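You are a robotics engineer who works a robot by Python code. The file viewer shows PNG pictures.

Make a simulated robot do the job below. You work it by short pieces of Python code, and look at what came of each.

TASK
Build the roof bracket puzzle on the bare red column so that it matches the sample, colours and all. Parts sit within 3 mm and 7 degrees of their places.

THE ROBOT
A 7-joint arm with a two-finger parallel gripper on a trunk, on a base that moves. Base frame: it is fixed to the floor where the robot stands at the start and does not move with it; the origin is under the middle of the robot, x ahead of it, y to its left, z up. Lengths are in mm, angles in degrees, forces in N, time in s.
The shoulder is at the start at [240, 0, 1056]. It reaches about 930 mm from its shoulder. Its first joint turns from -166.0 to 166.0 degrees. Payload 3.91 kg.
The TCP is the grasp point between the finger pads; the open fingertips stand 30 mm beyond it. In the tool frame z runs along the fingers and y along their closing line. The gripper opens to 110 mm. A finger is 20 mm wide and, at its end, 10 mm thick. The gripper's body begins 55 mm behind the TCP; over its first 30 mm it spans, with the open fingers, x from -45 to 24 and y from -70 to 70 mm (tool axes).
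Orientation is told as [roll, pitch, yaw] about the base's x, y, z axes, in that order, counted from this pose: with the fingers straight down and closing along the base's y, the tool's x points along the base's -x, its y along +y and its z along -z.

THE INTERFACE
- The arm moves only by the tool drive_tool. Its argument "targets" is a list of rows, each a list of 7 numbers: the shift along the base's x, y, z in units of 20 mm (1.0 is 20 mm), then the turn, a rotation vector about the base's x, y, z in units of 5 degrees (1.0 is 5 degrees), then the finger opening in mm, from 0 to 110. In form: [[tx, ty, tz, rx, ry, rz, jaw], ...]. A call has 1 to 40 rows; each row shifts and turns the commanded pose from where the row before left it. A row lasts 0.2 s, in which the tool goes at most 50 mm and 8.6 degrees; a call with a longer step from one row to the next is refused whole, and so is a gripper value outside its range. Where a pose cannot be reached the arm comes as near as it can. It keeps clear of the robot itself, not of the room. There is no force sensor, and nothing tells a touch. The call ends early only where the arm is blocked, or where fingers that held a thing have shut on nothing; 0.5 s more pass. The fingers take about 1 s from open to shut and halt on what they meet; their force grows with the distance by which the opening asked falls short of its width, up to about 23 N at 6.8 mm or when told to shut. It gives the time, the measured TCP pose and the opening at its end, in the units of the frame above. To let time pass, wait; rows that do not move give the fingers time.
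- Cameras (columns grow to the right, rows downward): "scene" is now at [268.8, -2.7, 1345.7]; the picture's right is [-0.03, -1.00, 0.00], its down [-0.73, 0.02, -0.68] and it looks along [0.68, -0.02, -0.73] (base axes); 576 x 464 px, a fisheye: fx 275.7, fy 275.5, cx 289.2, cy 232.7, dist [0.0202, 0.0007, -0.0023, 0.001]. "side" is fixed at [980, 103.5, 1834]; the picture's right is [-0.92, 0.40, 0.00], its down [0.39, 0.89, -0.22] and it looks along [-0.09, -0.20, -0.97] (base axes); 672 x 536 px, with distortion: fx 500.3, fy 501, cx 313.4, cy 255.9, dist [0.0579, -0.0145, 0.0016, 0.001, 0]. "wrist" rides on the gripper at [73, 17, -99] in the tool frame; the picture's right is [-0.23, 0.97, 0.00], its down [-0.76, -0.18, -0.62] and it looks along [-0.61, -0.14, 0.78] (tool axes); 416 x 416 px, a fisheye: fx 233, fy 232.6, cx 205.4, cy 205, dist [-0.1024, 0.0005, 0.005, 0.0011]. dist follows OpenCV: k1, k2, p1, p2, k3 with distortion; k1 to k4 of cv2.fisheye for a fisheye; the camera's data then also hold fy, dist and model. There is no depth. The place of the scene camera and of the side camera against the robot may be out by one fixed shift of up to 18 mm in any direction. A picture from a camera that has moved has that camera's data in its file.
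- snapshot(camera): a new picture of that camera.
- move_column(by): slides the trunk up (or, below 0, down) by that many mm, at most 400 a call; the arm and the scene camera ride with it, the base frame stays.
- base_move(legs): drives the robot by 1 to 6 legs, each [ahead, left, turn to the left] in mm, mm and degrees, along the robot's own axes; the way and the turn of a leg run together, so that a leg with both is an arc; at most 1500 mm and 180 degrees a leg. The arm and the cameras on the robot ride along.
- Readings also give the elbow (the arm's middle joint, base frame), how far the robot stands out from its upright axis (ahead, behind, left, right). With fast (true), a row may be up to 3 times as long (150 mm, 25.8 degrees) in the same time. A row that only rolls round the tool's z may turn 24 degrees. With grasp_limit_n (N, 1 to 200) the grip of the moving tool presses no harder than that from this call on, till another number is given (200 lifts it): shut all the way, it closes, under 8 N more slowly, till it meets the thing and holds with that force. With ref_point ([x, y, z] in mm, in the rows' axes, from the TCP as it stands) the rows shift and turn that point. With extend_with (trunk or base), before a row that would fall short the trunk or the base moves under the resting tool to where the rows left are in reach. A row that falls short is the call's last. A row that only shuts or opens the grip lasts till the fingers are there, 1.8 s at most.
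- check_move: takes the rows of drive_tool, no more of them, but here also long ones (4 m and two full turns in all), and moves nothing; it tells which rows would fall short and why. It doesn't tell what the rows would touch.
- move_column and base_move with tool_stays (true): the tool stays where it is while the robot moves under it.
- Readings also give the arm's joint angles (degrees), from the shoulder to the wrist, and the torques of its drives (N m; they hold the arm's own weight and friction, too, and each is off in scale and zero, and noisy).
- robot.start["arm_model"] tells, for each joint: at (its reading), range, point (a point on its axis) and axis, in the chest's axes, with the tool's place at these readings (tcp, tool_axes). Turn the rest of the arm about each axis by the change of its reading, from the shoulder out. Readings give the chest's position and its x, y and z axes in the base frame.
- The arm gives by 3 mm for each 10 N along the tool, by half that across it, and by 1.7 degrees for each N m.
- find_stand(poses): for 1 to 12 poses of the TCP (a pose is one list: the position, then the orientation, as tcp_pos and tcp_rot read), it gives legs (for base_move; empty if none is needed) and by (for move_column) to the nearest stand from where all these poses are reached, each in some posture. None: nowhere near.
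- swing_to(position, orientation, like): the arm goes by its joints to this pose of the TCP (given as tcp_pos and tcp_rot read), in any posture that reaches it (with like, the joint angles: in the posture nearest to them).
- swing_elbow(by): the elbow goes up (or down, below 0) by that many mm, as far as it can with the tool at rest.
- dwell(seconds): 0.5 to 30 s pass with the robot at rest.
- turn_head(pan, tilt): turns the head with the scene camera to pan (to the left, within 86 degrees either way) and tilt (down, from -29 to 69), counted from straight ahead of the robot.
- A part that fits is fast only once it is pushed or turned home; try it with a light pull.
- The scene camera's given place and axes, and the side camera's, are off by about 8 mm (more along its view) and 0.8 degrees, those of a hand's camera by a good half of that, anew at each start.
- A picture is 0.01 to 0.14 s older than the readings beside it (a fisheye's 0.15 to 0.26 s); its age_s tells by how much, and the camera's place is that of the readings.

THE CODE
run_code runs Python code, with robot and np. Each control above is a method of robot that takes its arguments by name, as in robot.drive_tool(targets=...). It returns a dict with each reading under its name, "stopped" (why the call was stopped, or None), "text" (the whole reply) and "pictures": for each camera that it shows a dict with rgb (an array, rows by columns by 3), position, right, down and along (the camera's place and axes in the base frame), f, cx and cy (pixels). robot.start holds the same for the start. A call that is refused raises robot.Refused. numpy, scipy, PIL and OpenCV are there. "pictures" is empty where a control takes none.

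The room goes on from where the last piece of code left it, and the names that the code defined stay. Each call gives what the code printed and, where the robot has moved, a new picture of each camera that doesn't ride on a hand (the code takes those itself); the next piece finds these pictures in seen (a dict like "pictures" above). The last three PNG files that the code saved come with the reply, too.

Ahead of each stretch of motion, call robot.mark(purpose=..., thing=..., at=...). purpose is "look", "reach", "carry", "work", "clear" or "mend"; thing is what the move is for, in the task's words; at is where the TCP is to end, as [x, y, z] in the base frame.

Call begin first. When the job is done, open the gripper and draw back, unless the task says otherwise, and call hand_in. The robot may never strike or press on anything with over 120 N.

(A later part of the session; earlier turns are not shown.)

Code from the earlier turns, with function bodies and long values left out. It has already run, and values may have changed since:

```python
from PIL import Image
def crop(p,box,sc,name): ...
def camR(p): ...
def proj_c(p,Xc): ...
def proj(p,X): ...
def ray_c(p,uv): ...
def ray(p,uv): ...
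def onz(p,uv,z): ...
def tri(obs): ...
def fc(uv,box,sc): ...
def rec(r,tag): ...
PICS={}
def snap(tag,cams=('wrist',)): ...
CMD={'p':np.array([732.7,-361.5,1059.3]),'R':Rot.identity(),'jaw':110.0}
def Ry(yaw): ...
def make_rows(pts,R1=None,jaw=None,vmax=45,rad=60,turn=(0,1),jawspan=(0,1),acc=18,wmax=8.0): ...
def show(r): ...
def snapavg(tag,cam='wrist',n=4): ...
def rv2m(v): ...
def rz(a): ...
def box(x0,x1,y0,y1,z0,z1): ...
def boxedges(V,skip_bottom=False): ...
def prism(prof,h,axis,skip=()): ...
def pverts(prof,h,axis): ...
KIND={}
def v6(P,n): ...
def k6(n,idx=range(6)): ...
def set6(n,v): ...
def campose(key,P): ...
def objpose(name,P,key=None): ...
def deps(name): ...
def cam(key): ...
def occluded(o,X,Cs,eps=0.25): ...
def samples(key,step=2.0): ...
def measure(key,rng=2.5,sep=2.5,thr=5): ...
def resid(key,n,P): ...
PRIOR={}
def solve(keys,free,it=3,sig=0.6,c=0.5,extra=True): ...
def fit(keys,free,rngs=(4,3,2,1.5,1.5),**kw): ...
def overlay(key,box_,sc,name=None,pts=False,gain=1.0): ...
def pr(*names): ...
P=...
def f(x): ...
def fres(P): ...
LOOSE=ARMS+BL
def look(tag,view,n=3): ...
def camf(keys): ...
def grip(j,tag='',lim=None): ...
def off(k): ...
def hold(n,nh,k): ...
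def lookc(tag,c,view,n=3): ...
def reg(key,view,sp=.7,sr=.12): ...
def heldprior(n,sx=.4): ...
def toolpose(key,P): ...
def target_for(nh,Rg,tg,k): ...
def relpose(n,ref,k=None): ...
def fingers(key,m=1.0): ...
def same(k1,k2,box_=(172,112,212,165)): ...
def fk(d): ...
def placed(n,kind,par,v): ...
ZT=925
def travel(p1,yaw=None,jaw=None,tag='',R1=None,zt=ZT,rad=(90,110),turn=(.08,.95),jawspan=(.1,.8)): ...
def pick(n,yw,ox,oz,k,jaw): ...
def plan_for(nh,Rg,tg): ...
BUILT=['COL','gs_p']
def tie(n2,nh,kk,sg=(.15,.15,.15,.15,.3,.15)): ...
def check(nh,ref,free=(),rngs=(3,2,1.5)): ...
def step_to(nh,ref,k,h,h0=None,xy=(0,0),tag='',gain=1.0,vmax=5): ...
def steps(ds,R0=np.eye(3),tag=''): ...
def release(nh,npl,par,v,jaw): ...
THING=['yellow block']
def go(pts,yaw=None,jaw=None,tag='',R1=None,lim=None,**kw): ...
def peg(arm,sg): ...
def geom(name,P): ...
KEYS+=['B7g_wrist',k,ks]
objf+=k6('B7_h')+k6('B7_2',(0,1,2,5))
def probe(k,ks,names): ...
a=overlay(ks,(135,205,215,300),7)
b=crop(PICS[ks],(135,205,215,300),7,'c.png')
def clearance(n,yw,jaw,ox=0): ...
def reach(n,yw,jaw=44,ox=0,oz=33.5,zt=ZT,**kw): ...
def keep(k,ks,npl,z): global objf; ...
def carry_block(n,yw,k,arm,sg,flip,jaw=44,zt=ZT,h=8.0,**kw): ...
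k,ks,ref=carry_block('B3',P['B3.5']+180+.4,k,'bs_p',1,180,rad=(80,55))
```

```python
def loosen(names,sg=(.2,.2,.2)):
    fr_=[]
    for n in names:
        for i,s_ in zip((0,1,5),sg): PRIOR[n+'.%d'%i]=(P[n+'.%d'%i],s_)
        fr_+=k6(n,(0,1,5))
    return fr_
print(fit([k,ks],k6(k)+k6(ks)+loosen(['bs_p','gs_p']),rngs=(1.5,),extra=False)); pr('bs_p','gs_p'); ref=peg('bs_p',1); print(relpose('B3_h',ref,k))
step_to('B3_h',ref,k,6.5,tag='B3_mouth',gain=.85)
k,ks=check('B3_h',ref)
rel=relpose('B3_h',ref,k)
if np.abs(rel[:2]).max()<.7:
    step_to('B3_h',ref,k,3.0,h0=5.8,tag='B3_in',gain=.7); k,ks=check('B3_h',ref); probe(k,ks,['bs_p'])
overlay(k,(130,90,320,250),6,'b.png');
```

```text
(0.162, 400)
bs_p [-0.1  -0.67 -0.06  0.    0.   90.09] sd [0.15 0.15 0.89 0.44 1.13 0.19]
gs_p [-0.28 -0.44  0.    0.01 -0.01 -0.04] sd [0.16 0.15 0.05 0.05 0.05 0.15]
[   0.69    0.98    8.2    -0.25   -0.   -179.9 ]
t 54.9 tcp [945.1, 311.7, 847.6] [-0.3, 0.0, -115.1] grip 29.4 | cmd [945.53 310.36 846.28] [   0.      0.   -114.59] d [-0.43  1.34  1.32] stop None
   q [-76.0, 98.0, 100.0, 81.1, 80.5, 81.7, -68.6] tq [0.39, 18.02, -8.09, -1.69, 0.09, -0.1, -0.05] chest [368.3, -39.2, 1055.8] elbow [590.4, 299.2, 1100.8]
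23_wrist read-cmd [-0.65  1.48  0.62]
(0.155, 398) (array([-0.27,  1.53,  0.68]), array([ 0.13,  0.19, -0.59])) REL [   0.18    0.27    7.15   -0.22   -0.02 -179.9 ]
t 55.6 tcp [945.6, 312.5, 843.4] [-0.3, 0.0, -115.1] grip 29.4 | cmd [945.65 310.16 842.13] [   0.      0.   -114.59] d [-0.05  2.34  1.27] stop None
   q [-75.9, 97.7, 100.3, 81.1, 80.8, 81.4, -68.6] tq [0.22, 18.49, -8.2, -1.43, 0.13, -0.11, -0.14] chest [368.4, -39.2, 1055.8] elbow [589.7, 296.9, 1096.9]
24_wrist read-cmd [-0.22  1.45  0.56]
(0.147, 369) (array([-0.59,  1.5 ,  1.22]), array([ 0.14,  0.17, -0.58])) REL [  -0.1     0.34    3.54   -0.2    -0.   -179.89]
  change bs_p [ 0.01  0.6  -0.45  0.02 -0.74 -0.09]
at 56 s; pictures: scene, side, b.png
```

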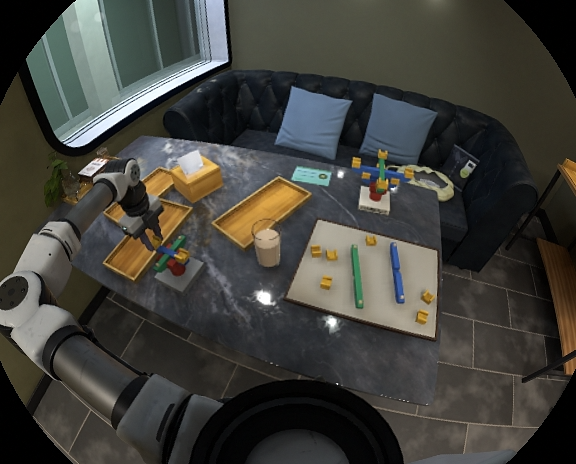

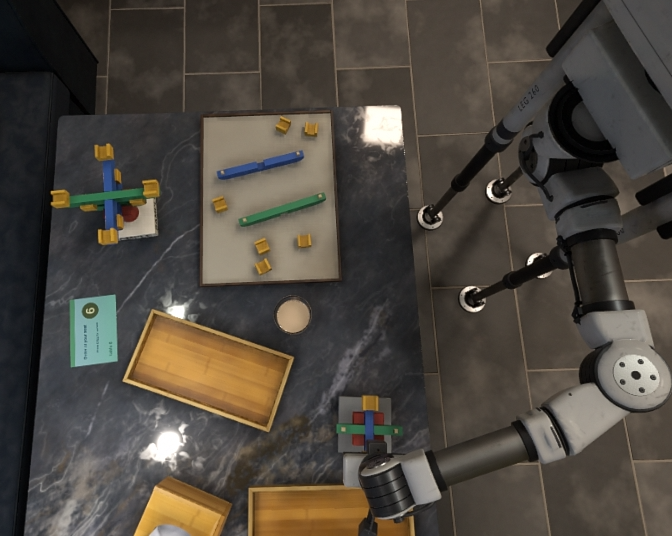

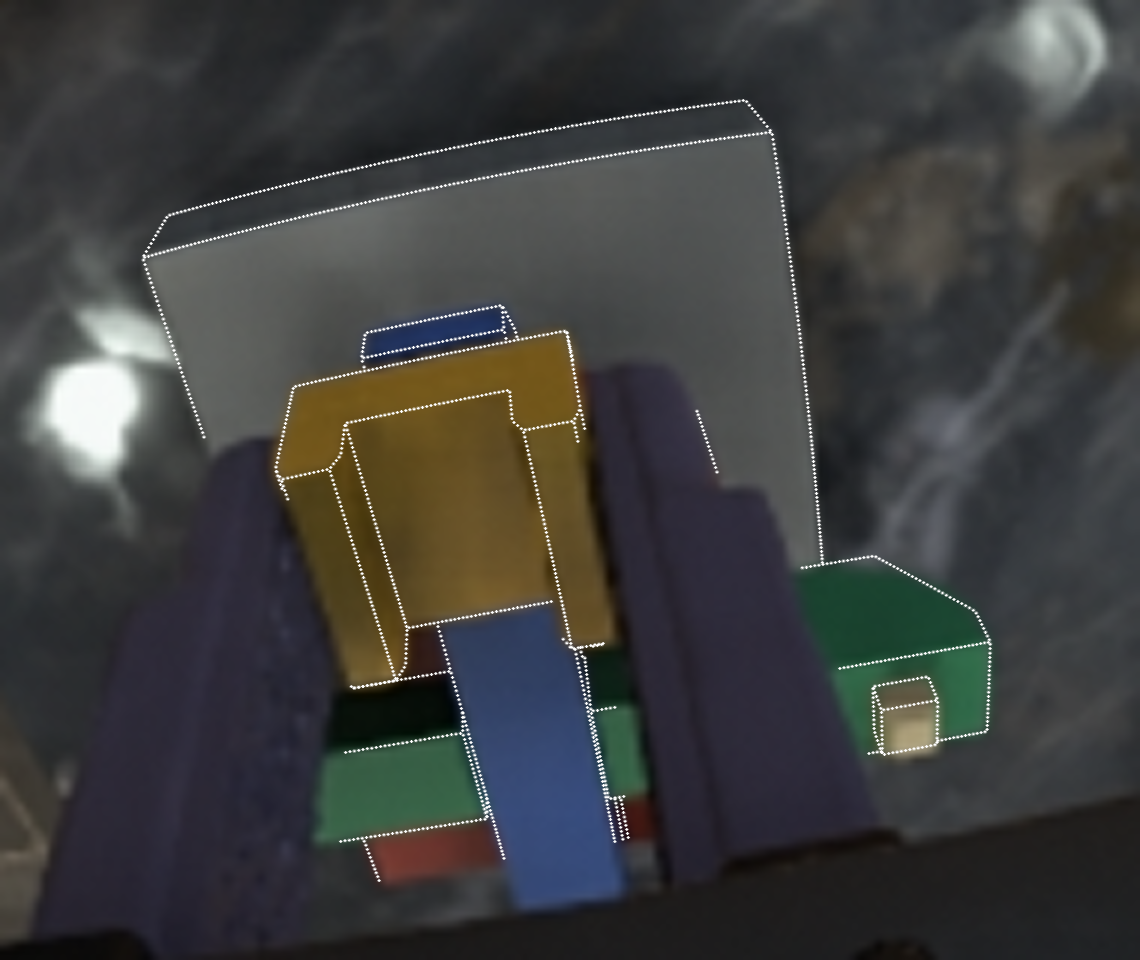

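```python
def finish_block(n,ref,k,arm,sg):
    step_to(n+'_h',ref,k,1.0,tag=n+'_seat',gain=.5)
    x=sg*P['ps' if arm[1]=='s' else 'pl']
    k,ks=release(n+'_h',n+'_p',arm,[x,0,24,0,0,0],44)
    PRIOR[n+'_p.2']=(24,3); PRIOR[n+'_p.4']=(0,2); PRIOR[n+'_p.3']=(0,2)
    print(fit([k,ks],k6(k)+k6(ks)+k6(n+'_p'),rngs=(2,1.5),extra=False)); pr(n+'_p')
    a=overlay(k,(110,40,320,250),3);b=overlay(ks,(135,205,215,295),7);Image.fromarray(np.hstack([a,b])).save('c.png')
    v=v6(P,n+'_p'); assert abs(v[2]-24)<1.6 and abs(v[0]-x)<1.5 and abs(v[1])<1.5 and np.abs(v[3:]).max()<2.5
    keep(k,ks,n+'_p',24); fit([k,ks],k6(k)+k6(ks)+k6(n+'_p'),rngs=(1.5,),extra=False); return k,ks
k,ks=finish_block('B3',ref,k,'bs_p',1)
k=reach('B0',P['B0.5']+180,rad=(50,110))
```

```text
t 56.1 tcp [947.2, 310.8, 842.0] [-0.2, 0.1, -115.1] grip 29.4 | cmd [945.83 310.14 839.59] [   0.      0.   -114.59] d [1.37 0.66 2.41] stop None
   q [-75.9, 97.6, 100.4, 81.2, 80.9, 81.2, -68.8] tq [0.62, 17.56, -7.34, -1.54, -0.05, 0.13, -0.06] chest [368.2, -39.2, 1055.8] elbow [589.4, 301.3, 1096.8]
t 56.9 tcp [946.0, 311.4, 839.6] [-0.2, 0.0, -115.1] grip 43.7 | cmd [945.83 310.14 839.59] [   0.      0.   -114.59] d [0.17 1.26 0.01] stop None
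   q [-75.9, 97.5, 100.4, 81.2, 80.9, 81.2, -68.7] tq [0.31, 18.79, -7.9, -1.65, 0.11, 0.01, -0.1] chest [368.3, -39.2, 1055.7] elbow [591.0, 301.7, 1095.9]
25_wrist read-cmd [ 0.09  1.28 -0.54]
(0.154, 407)
(array([-0.63,  0.99, -0.81]), array([ 0.13,  0.2 , -0.64]))
B3_p [49.47 -0.26 24.03 -0.    0.04  0.01] sd [0.28 0.19 0.4  0.27 0.45 0.39]
(0.152, 406)
B3_p [49.45 -0.26 24.03 -0.01  0.17  0.02] sd [0.32 0.23 0.43 0.57 0.96 0.42]
clear [('B1', 36.2), ('bl_', 47.8)]
22 every row is in reach min z near glass 925.0
t 61.7 tcp [815.3, -428.0, 770.6] [-0.3, -0.2, 130.0] grip 43.7 | cmd [ 815.25 -429.3   769.95] [  0.     0.   130.29] d [0.05 1.3  0.65] stop None
   q [0.9, 91.2, 104.0, 97.1, 90.5, 76.3, -47.7] tq [-0.13, 15.97, -8.06, -0.36, 0.06, -0.06, -0.1] chest [367.9, -40.8, 1065.2] elbow [828.6, -78.2, 1062.1]
B0a_wrist read-cmd [-0.43  1.32  0.41]
(0.099, 398) (array([0.1 , 0.78, 0.34]), array([ 0.52, -0.03, -0.47])) change [-0.24  0.09  0.    0.    0.    0.24]
at 62 s; pictures: scene, side, c.png, a.png
```

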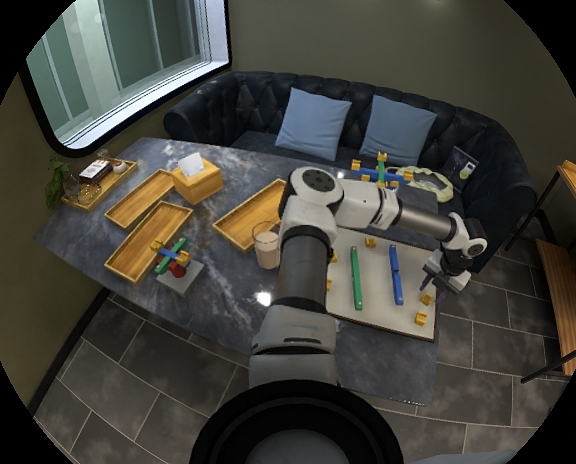

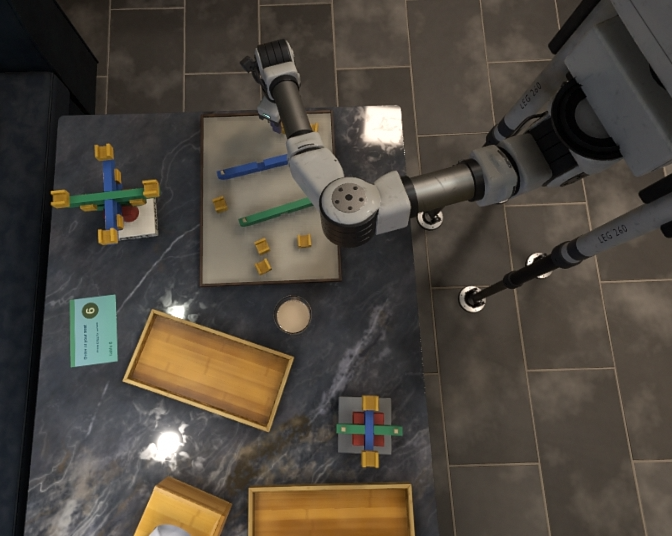

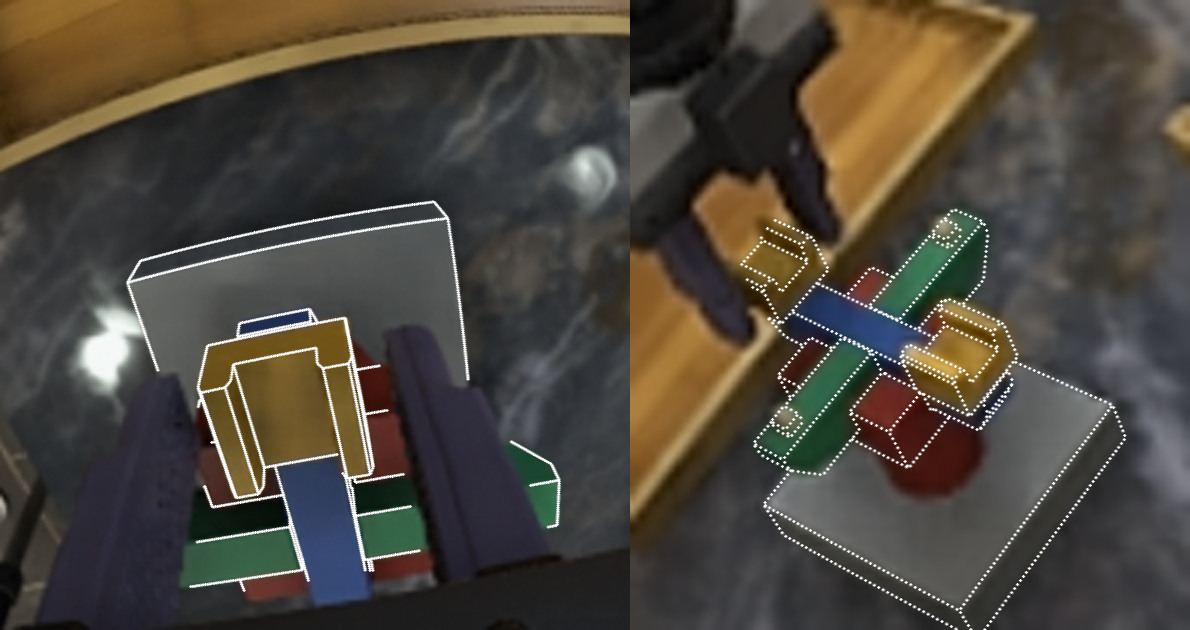

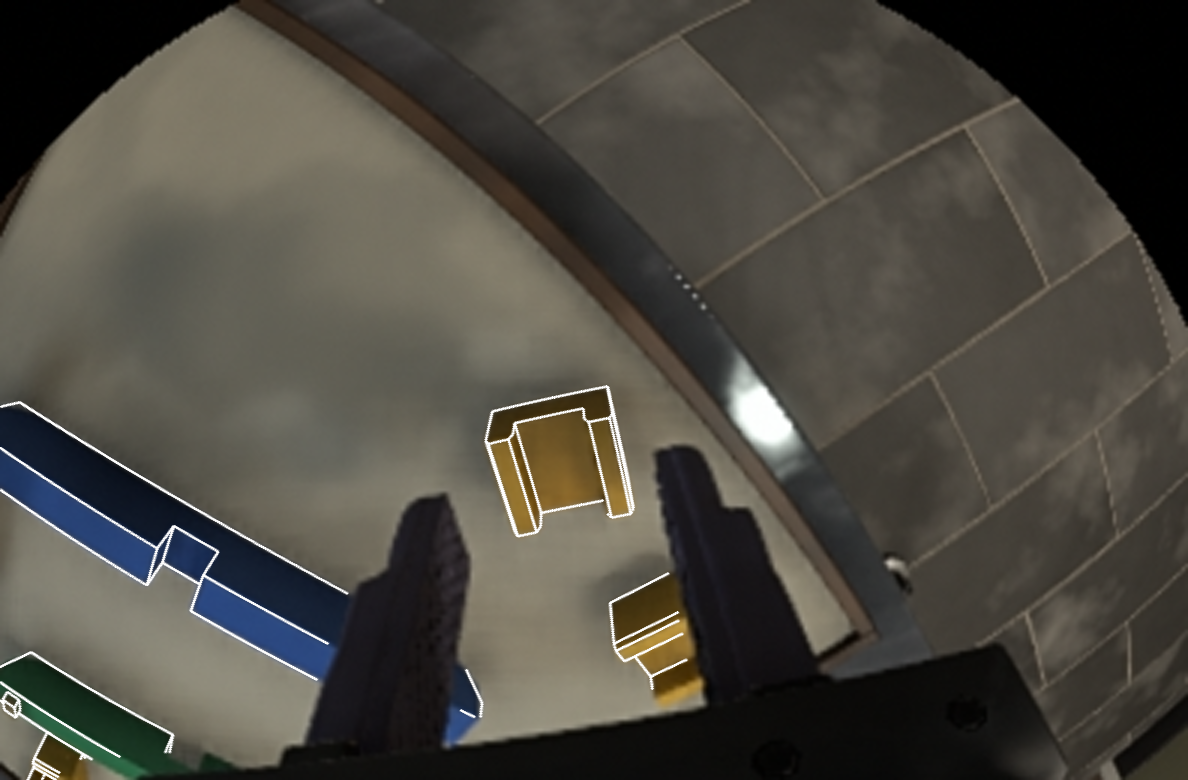

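```python
KEYS.append(k)
rim=onz(cam(k),[fc(u,(20,0),3) for u in[(600,225),(695,342),(856,628)]],707); rim=onz(cam(k),[fc(u,(20,0),3) for u in[(235,5),(856,628)]],707); print(rim)
d=(rim[0]-rim[1])[:2]; d/=np.linalg.norm(d); nrm=np.array([-d[1],d[0]])
yw=P['B0.5']+180; t=objpose('B0',P)[1]
cl=[((t+rz(yw)@[x,32,0])-rim[1])[:2]@nrm for x in(-10,10)]; print(cl); assert min(cl)>2
k,ks,ref=carry_block('B0',yw+.4,k,'gs_p',-1,180,rad=(90,55))
```

```text
[[ 954.29 -518.84  707.  ]
 [ 697.74 -418.54  707.  ]]
[np.float64(-0.17224435432972807), np.float64(9.253158199089075)]
Traceback (most recent call last):
  File "code43", line 6, in <module>
    cl=[((t+rz(yw)@[x,32,0])-rim[1])[:2]@nrm for x in(-10,10)]; print(cl); assert min(cl)>2
                                                                                  ^^^^^^^^^
AssertionError
at 62 s; pictures: none, as the robot has not moved
```

```python
def pick(n,yw,ox,oz,k,jaw):
    R,t=objpose(n,P); g=t+rz(yw)@[ox,0,oz]
    go([g-off(k)[0]],yw,jaw,n+'_down',jawspan=(0,.25),acc=10); r=grip(0,n+'_grip')
    LOOSE.remove(n); n2=n+'_2'; KIND[n2]=KIND[n]; set6(n2,v6(P,n))
    for i in(0,1,5): PRIOR[n2+'.%d'%i]=(P[n2+'.%d'%i],1.5)
    kk=look(n+'g',LOOSE+[n2])
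    print(fit([kk],k6(kk)+k6(n2,(0,1,5)),rngs=(4,3,2,1.5),extra=False)); print('moved',relpose(n2,n),off(kk))
    hold(n2,n+'_h',kk); heldprior(n+'_h'); pr(n+'_h'); return kk,r
k,ks,ref=carry_block('B0',yw+.4,k,'gs_p',-1,180,jaw=37,h=7.5,rad=(90,55))
```

```text
t 62.9 tcp [816.4, -429.0, 740.6] [-0.2, -0.2, 130.4] grip 36.7 | cmd [ 814.91 -429.99  739.61] [  0.     0.   130.93] d [1.49 0.99 0.99] stop None
   q [1.7, 88.8, 106.4, 95.5, 92.8, 74.2, -48.2] tq [0.55, 16.25, -7.94, -0.4, 0.08, -0.06, -0.07] chest [367.8, -40.8, 1065.2] elbow [828.6, -83.6, 1048.7]
t 63.4 tcp [816.4, -429.0, 740.4] [-0.2, -0.2, 130.4] grip 29.7 | cmd [ 814.91 -429.99  739.61] [  0.     0.   130.93] d [1.49 0.99 0.79] stop None
   q [1.7, 88.8, 106.4, 95.5, 92.8, 74.2, -48.2] tq [0.47, 16.7, -8.06, -0.42, 0.03, 0.0, -0.01] chest [367.8, -40.8, 1065.2] elbow [828.6, -83.6, 1048.7]
B0g_wrist read-cmd [0.21 1.66 0.54]
(0.106, 314)
moved [-0.21  0.15  0.    0.    0.    0.05] (array([ 0.38,  0.36, -0.35]), array([ 0.39, -0.08, -0.57]))
B0_h [  0.57  -0.03 -32.81   0.     0.     0.22] sd [0 0 0 0 0 0]
22 every row is in reach min z near glass 925.0
t 68.3 tcp [880.5, 291.1, 848.1] [-0.3, -0.2, 153.8] grip 29.8 | cmd [879.07 287.94 846.82] [  0.     0.   154.31] d [1.43 3.16 1.28] stop None
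   q [-87.3, 90.6, 91.6, 97.8, 89.9, 88.4, 15.9] tq [-0.18, 16.17, -8.52, -0.02, -0.11, -0.03, -0.09] chest [367.9, -39.4, 1061.3] elbow [521.3, 320.2, 1066.5]
26_wrist read-cmd [0.76 2.72 0.26]
(0.145, 724) (array([ 0.37,  2.48, -0.03]), array([ 0.36,  0.14, -0.66])) REL [ -0.98   1.95   7.53  -0.27  -0.34 179.17]
B0_h [  0.6   -0.   -32.76  -0.01  -0.05   0.06] sd [0.17 0.08 0.29 0.1  0.45 0.25]
at 68 s; pictures: scene, side, a.png, b.png
```

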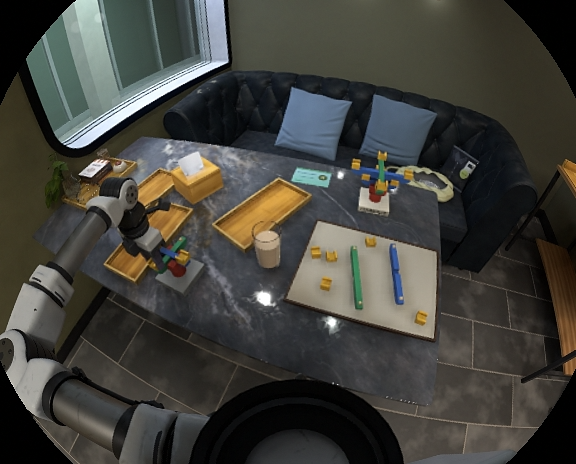

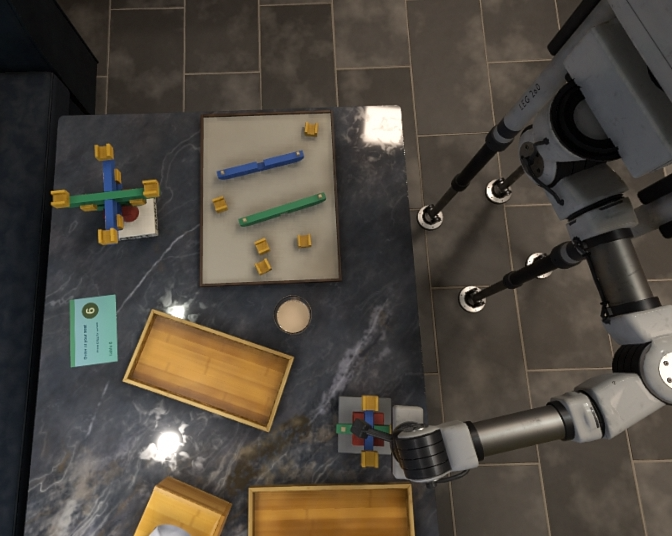

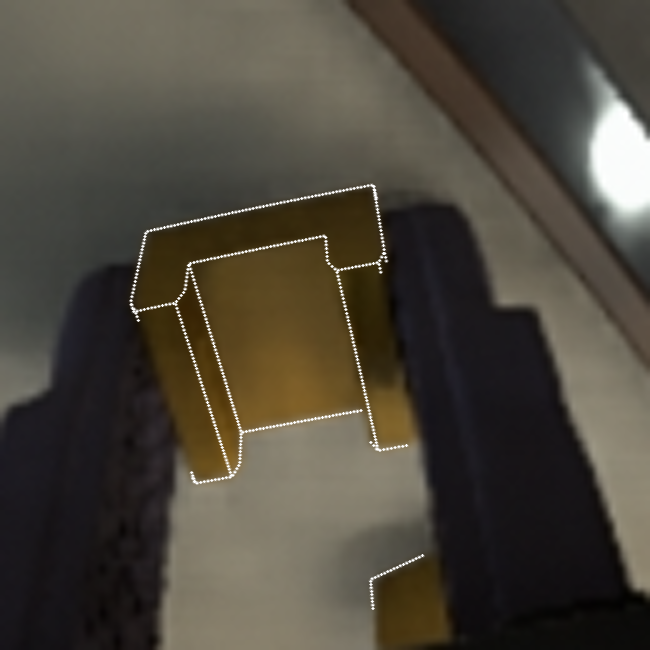

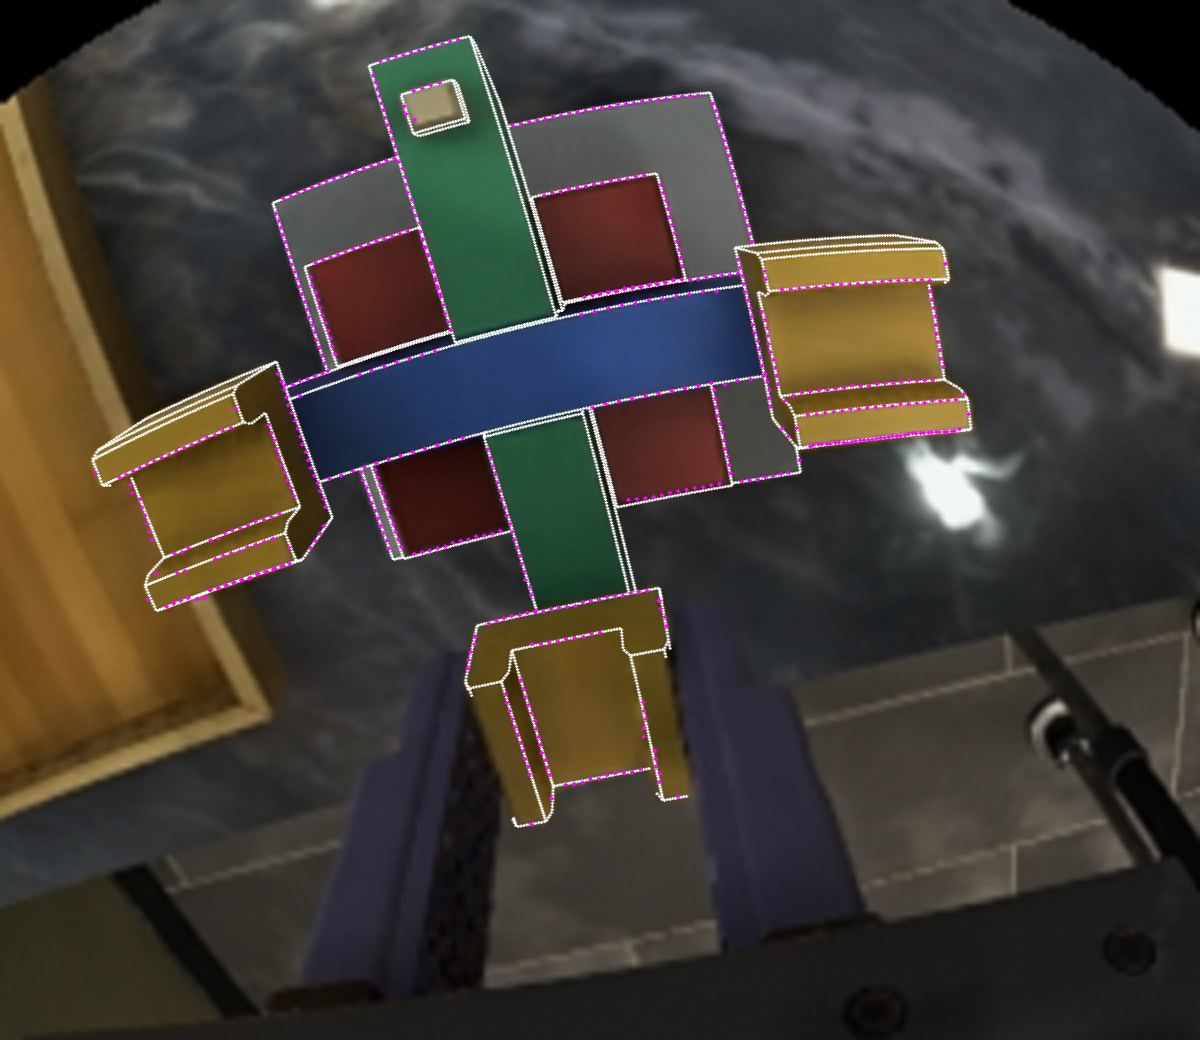

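```python
def align(nh,ref,k,h,gain=.9,tag=''):
    rel=relpose(nh,ref,k); R0=(objpose(ref,P) if isinstance(ref,str) else ref)[0]; dy=-((rel[5]+45)%90-45)
    if abs(dy)<.25: dy=0
    arm=objpose(nh,P,k)[1]-toolpose(k,P)[1]
    p1=CMD['p']+R0@[-gain*rel[0],-gain*rel[1],0]+[0,0,h-rel[2]]-(rz(dy)@arm-arm)
    return go([p1],R1=Ry(dy)*CMD['R'],tag=tag,vmax=6)
def enter(n,arm,sg,k,ks):
    fit([k,ks],k6(k)+k6(ks)+loosen([arm]),rngs=(1.5,),extra=False); pr(arm); ref=peg(arm,sg); rel=relpose(n+'_h',ref,k); print(rel)
    if np.abs(rel[:2]).max()>.7 or rel[2]>9:
        align(n+'_h',ref,k,6.5,tag=n+'_mouth'); k,ks=check(n+'_h',ref); rel=relpose(n+'_h',ref,k)
    if np.abs(rel[:2]).max()<.9:
        step_to(n+'_h',ref,k,3.0,h0=5.8,tag=n+'_in',gain=.8); k,ks=check(n+'_h',ref); probe(k,ks,[arm])
    overlay(k,(60,0,360,260),4,'b.png'); return k,ks,ref
k,ks,ref=enter('B0','gs_p',-1,k,ks)
```

```text
gs_p [-0.28 -0.39  0.    0.01 -0.01 -0.1 ] sd [0.12 0.08 0.05 0.05 0.05 0.1 ]
[ -0.98   1.86   7.56  -0.26  -0.35 179.23]
t 68.9 tcp [878.4, 288.1, 846.9] [-0.3, -0.1, 154.5] grip 29.8 | cmd [879.15 286.06 845.76] [  0.     0.   155.08] d [-0.75  2.04  1.14] stop None
   q [-87.4, 90.5, 91.7, 98.2, 90.0, 88.3, 14.8] tq [0.41, 16.98, -8.75, 0.1, -0.03, 0.01, -0.07] chest [367.8, -39.4, 1061.2] elbow [520.2, 321.6, 1066.5]
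27_wrist read-cmd [-0.07  1.67  0.44]
(0.153, 669) (array([-0.14,  2.26, -0.37]), array([ 0.33, -0.08, -0.94])) REL [ -0.34  -0.21   6.13  -0.33  -0.12 179.73]
t 69.6 tcp [880.9, 287.5, 844.0] [-0.3, -0.1, 154.5] grip 29.8 | cmd [879.47 286.09 842.63] [  0.     0.   155.08] d [1.43 1.41 1.37] stop None
   q [-87.3, 90.3, 92.0, 98.0, 90.3, 88.0, 14.8] tq [-0.16, 16.19, -8.12, -0.13, 0.13, -0.07, -0.02] chest [367.8, -39.4, 1061.2] elbow [520.6, 318.4, 1061.4]
28_wrist read-cmd [1.11 1.57 0.93]
(0.156, 709) (array([0.51, 1.91, 1.19]), array([ 0.28, -0.1 , -0.62])) REL [   0.68   -0.1     4.56   -0.3    -0.09 -179.95]
  change gs_p [ 0.25  0.09 -0.56 -0.03  0.85  0.15]
at 70 s; pictures: scene, side, b.png
```

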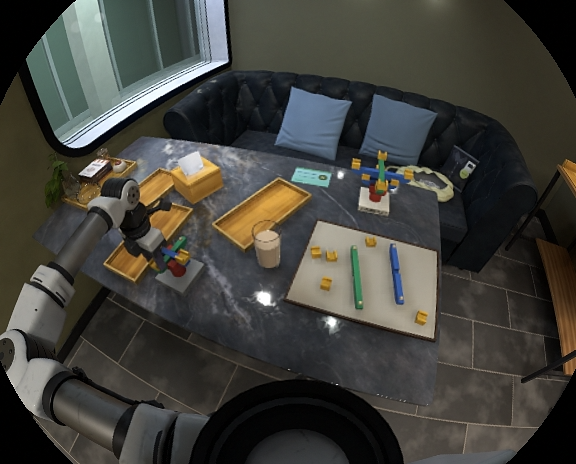

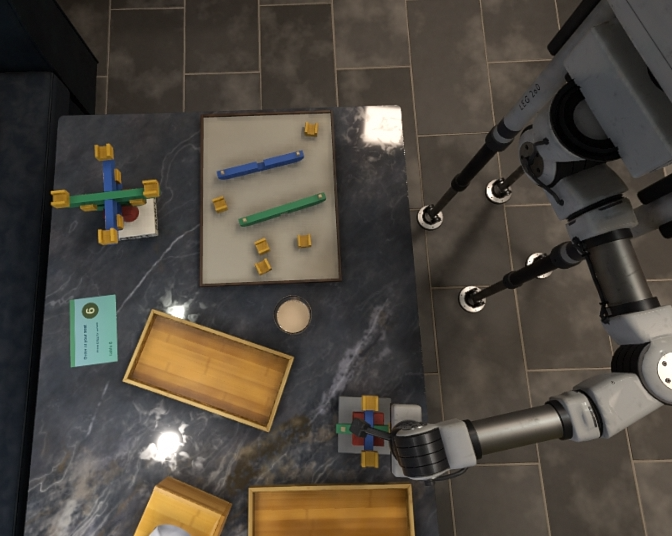

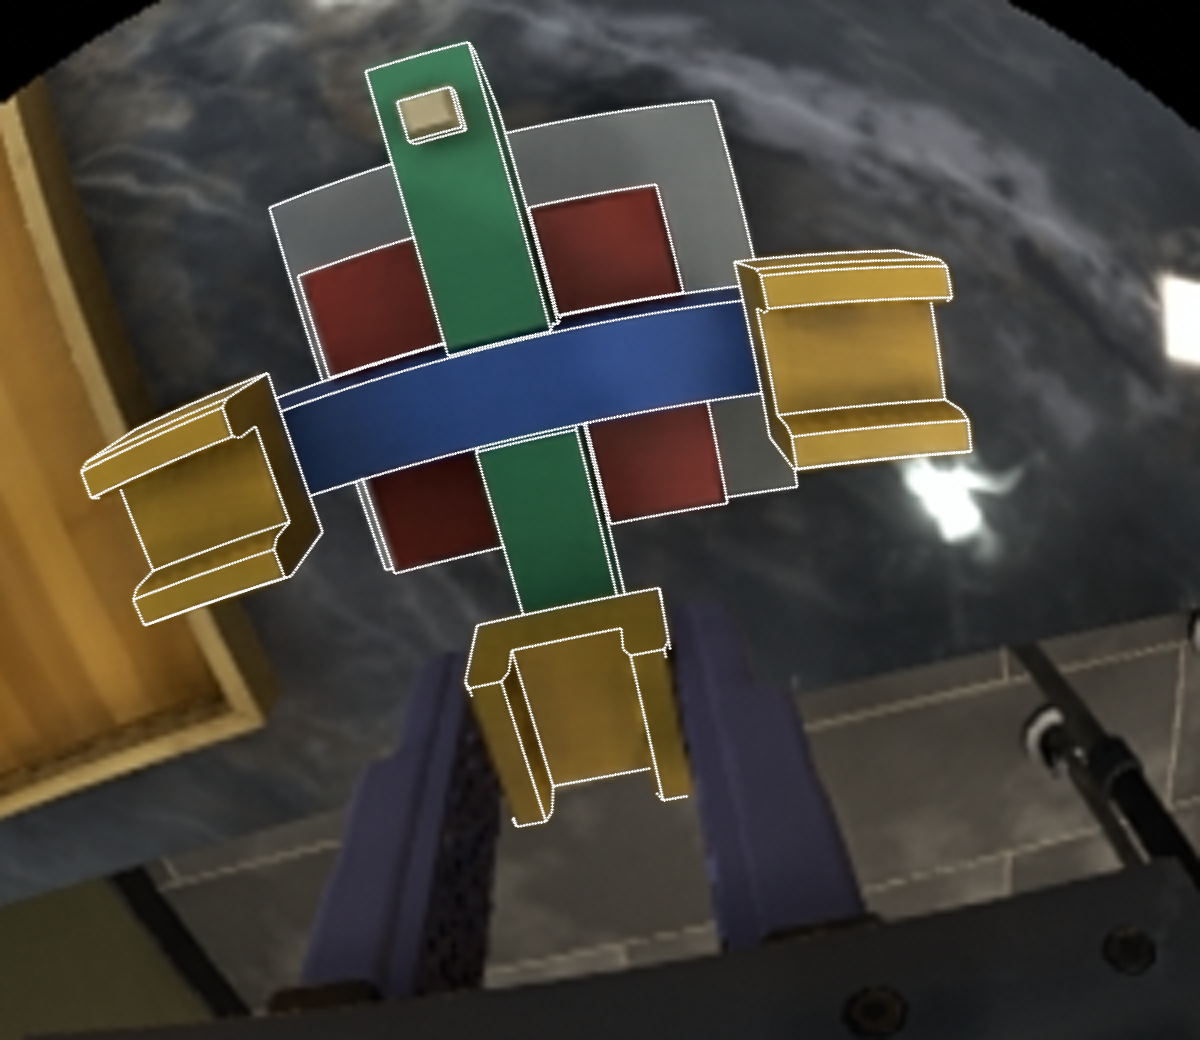

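```python
steps([[-.55,.05,.5],[0,0,-1.5]],ref[0],'B0_in2')
k,ks=check('B0_h',ref); probe(k,ks,['gs_p']);
```

```text
t 70.3 tcp [878.6, 289.3, 843.2] [-0.3, -0.1, 154.5] grip 29.8 | cmd [878.99 286.37 841.63] [  0.     0.   155.08] d [-0.39  2.93  1.57] stop None
   q [-87.5, 90.3, 92.1, 98.3, 90.4, 87.9, 14.7] tq [-0.14, 15.93, -8.72, 0.21, -0.06, 0.06, -0.13] chest [367.8, -39.4, 1061.2] elbow [519.0, 323.3, 1062.6]
29_wrist read-cmd [-0.12  1.63  0.96]
(0.159, 709) (array([0.38, 1.67, 0.6 ]), array([ 0.27, -0.13, -0.64])) REL [   0.14   -0.32    2.97   -0.3    -0.05 -179.97]
  change gs_p [ 0.23  0.08 -0.41 -0.04  1.04  0.19]
at 70 s; pictures: scene, side
```

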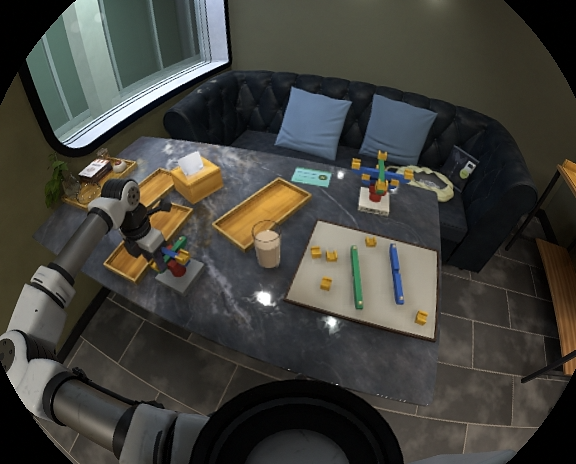

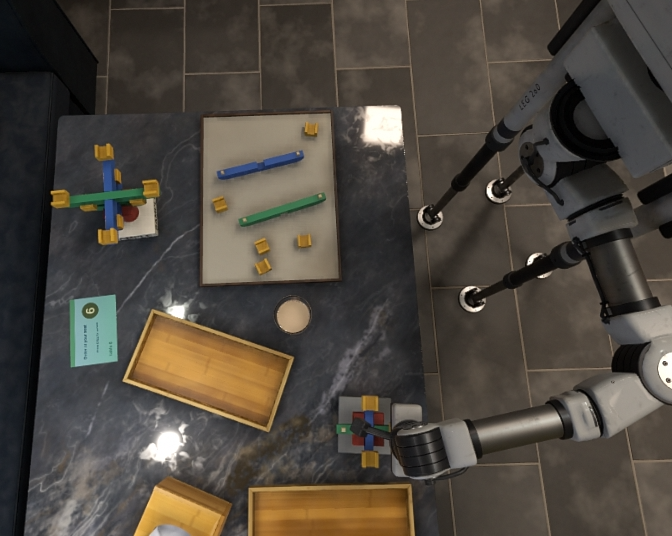

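```python
k,ks=finish_block('B0',ref,k,'gs_p',-1)
k=reach('B5',P['B5.5'],jaw=40,rad=(55,80))
```

```text
t 70.8 tcp [879.1, 288.0, 840.7] [-0.3, -0.1, 154.5] grip 29.8 | cmd [879.   286.55 839.67] [  0.     0.   155.08] d [0.1  1.45 1.03] stop None
   q [-87.4, 90.1, 92.2, 98.2, 90.5, 87.8, 14.7] tq [0.22, 16.06, -8.3, -0.12, -0.03, -0.08, -0.07] chest [367.8, -39.4, 1061.2] elbow [521.7, 319.6, 1061.3]
t 71.6 tcp [878.6, 288.2, 840.7] [-0.3, -0.1, 154.5] grip 43.7 | cmd [879.   286.55 839.67] [  0.     0.   155.08] d [-0.4   1.65  1.03] stop None
   q [-87.4, 90.1, 92.3, 98.2, 90.6, 87.7, 14.7] tq [0.88, 16.27, -8.18, -0.47, 0.04, 0.0, -0.04] chest [367.8, -39.4, 1061.2] elbow [521.7, 319.6, 1061.3]
30_wrist read-cmd [-0.51  1.71  0.47]
(0.216, 887)
(array([-0.03,  1.46, -0.79]), array([ 0.58, -0.06, -1.1 ]))
B0_p [-50.44  -0.33  24.01   0.06   0.13   0.03] sd [0.26 0.14 0.45 0.27 0.38 0.37]
(0.218, 919)
B0_p [-50.43  -0.29  24.08   0.31   0.3   -0.07] sd [0.29 0.19 0.49 0.56 0.56 0.38]
clear [('B4', 17.7), ('B6', 60.8)]
16 every row is in reach min z near glass 769.9483496519445
t 75.2 tcp [991.4, -127.4, 769.5] [0.0, -0.1, 93.1] grip 39.7 | cmd [ 991.32 -129.04  769.95] [ 0.    0.   93.53] d [ 0.08  1.64 -0.45] stop None
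   q [-37.9, 86.7, 98.7, 95.5, 94.2, 81.7, 28.9] tq [0.0, 16.41, -8.27, 0.2, 0.08, -0.09, -0.11] chest [368.4, -37.7, 1056.1] elbow [776.2, 155.2, 1030.3]
B5a_wrist read-cmd [-0.98  1.79 -0.37]
(0.124, 393) (array([-0.74, -0.24,  2.93]), array([-0.07,  0.05, -0.49])) change [ 0.05 -0.1   0.    0.    0.    0.16]
at 75 s; pictures: scene, side, c.png, a.png
```

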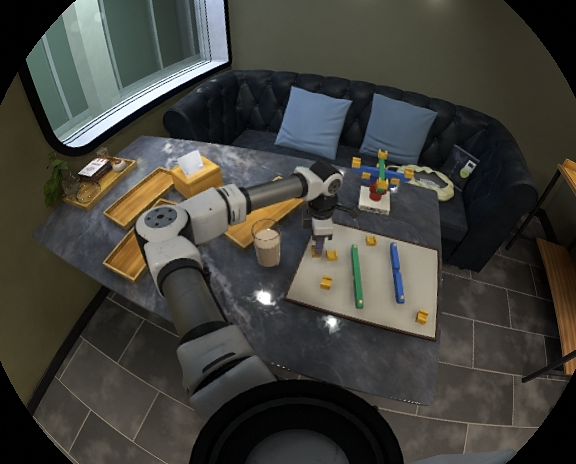

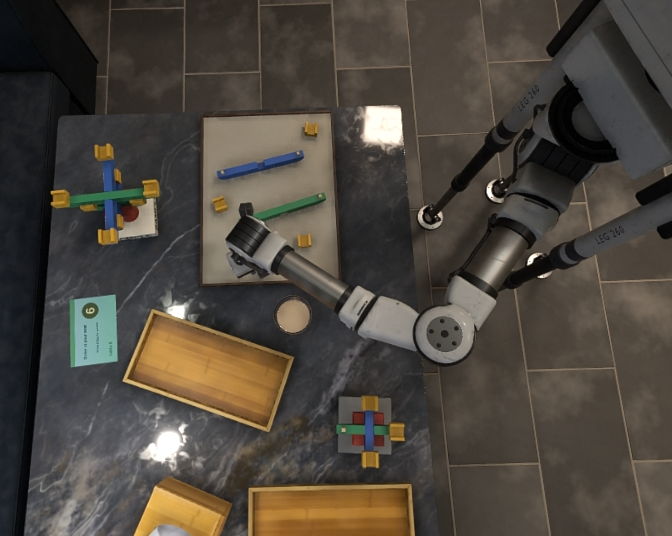

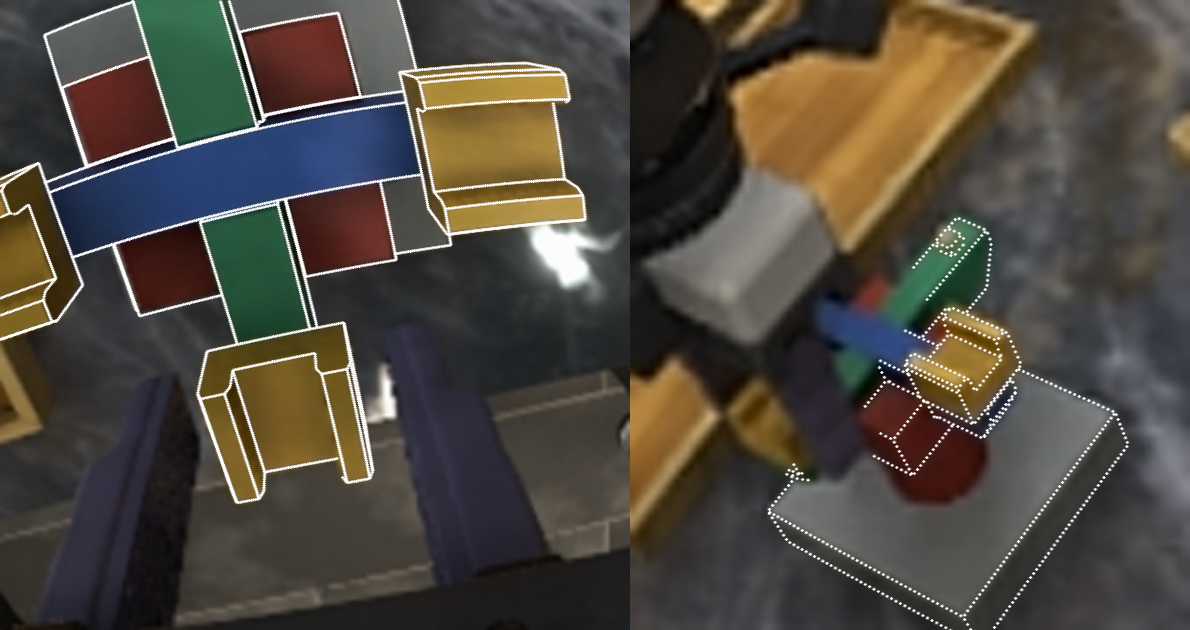

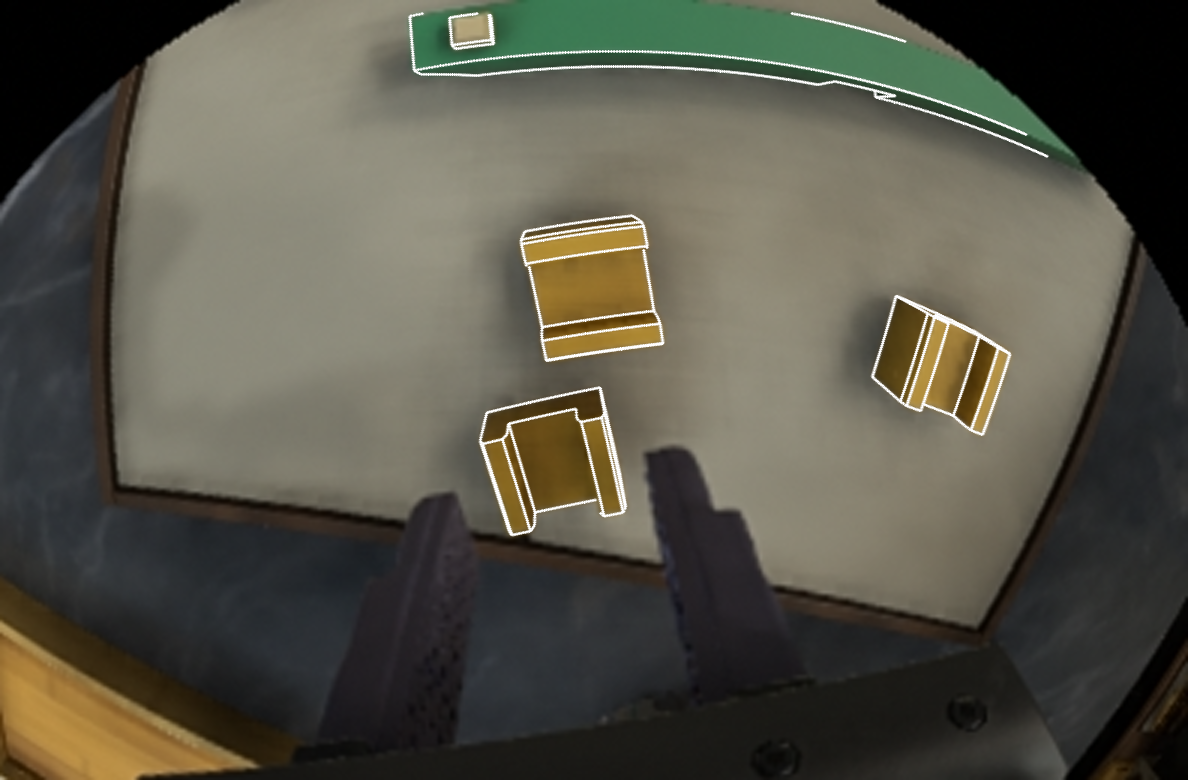

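```python
kB=k
def refit_built(keys,sg=(.5,.5,.7)):
    fr_=sum([k6(q) for q in keys],[])+loosen([n for n in BUILT if n!='COL'],sg)
    print(fit(keys,fr_,rngs=(2.5,2,1.5),extra=False))
    for n in BUILT[1:]: print('  ',n,v6(P,n)[[0,1,2,5]],'in column frame',relpose(n,'COL')[[0,1,2,5]])
refit_built(['30_wrist','30_scene']); print(off('30_wrist'))
def pick(n,yw,ox,oz,k,jaw):
    R,t=objpose(n,P); g=t+rz(yw)@[ox,0,oz]; o_=off(k)[0]; o_[2]=np.clip(o_[2],-.3,1.3)
    go([g-o_],yw,jaw,n+'_down',jawspan=(0,.25),acc=10); r=grip(0,n+'_grip')
    LOOSE.remove(n); n2=n+'_2'; KIND[n2]=KIND[n]; set6(n2,v6(P,n))
    for i in(0,1,5): PRIOR[n2+'.%d'%i]=(P[n2+'.%d'%i],1.5)
    kk=look(n+'g',LOOSE+[n2])
    print(fit([kk],k6(kk)+k6(n2,(0,1,5)),rngs=(4,3,2,1.5),extra=False)); print('moved',relpose(n2,n),off(kk))
    hold(n2,n+'_h',kk); heldprior(n+'_h'); pr(n+'_h'); return kk,r
k,ks,ref=carry_block('B5',P['B5.5']+.4,kB,'gs_p',1,180,jaw=40,h=7.5,rad=(75,55))
```

```text
(0.13, 768)
   gs_p [-0.39  0.12  0.    0.43] in column frame [-0.39  0.12  0.    0.43]
   bs_p [-0.17 -0.17 -0.06 90.44] in column frame [-0.17 -0.17 -0.06 90.44]
   B7_p [-49.88   0.3   24.48  -0.  ] in column frame [ -0.08 -50.05  24.42  90.44]
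   B3_p [50.02 -0.11 24.02 -0.14] in column frame [-0.45 49.84 23.96 90.31]
   B0_p [-50.44  -0.25  24.02  -0.16] in column frame [-50.83  -0.51  24.01   0.27]
(array([ 0.02,  1.65, -0.58]), array([ 0.3 ,  0.04, -0.62]))
t 76.4 tcp [991.8, -129.2, 739.8] [-0.1, 0.1, 93.5] grip 39.7 | cmd [ 992.1  -128.9   738.65] [ 0.    0.   94.09] d [-0.3  -0.3   1.15] stop None
   q [-37.4, 84.5, 101.1, 94.0, 96.4, 79.4, 28.7] tq [0.13, 16.81, -8.52, 0.63, 0.03, -0.06, -0.12] chest [368.4, -37.7, 1056.1] elbow [772.3, 150.4, 1013.4]
t 77.1 tcp [991.8, -129.1, 739.8] [-0.1, 0.1, 93.5] grip 29.7 | cmd [ 992.1  -128.9   738.65] [ 0.    0.   94.09] d [-0.3  -0.2   1.15] stop None
   q [-37.4, 84.5, 101.1, 94.0, 96.4, 79.4, 28.7] tq [0.3, 16.52, -8.16, 1.07, -0.02, -0.01, -0.05] chest [368.4, -37.7, 1056.1] elbow [772.3, 150.4, 1013.4]
B5g_wrist read-cmd [-0.22  0.19  0.1 ]
(0.143, 437)
moved [ 0.18 -0.68  0.    0.    0.   -0.02] (array([-0.16,  0.14, -0.12]), array([-0.11, -0.19, -0.49]))
B5_h [ -0.09   0.02 -32.08   0.     0.     0.07] sd [0 0 0 0 0 0]
15 every row is in reach min z near glass 738.6483496519445
t 80.6 tcp [970.4, 247.1, 846.8] [-0.4, -0.3, 154.6] grip 29.7 | cmd [969.15 246.18 846.11] [  0.     0.   154.94] d [1.25 0.92 0.69] stop None
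   q [-72.2, 91.7, 92.4, 85.6, 88.6, 87.8, 12.2] tq [0.3, 17.42, -8.26, -0.45, 0.12, -0.09, -0.03] chest [368.5, -37.7, 1056.2] elbow [613.3, 293.9, 1065.3]
31_wrist read-cmd [0.33 0.8  0.24]
(0.161, 445) (array([-0.51,  0.93, -0.58]), array([ 0.38,  0.01, -0.38])) REL [ -0.96   0.3    7.03  -0.34  -0.25 179.6 ]
B5_h [ -0.14  -0.05 -31.98  -0.    -0.06   0.04] sd [0.17 0.08 0.28 0.1  0.44 0.24]
at 81 s; pictures: scene, side, a.png, b.png
```

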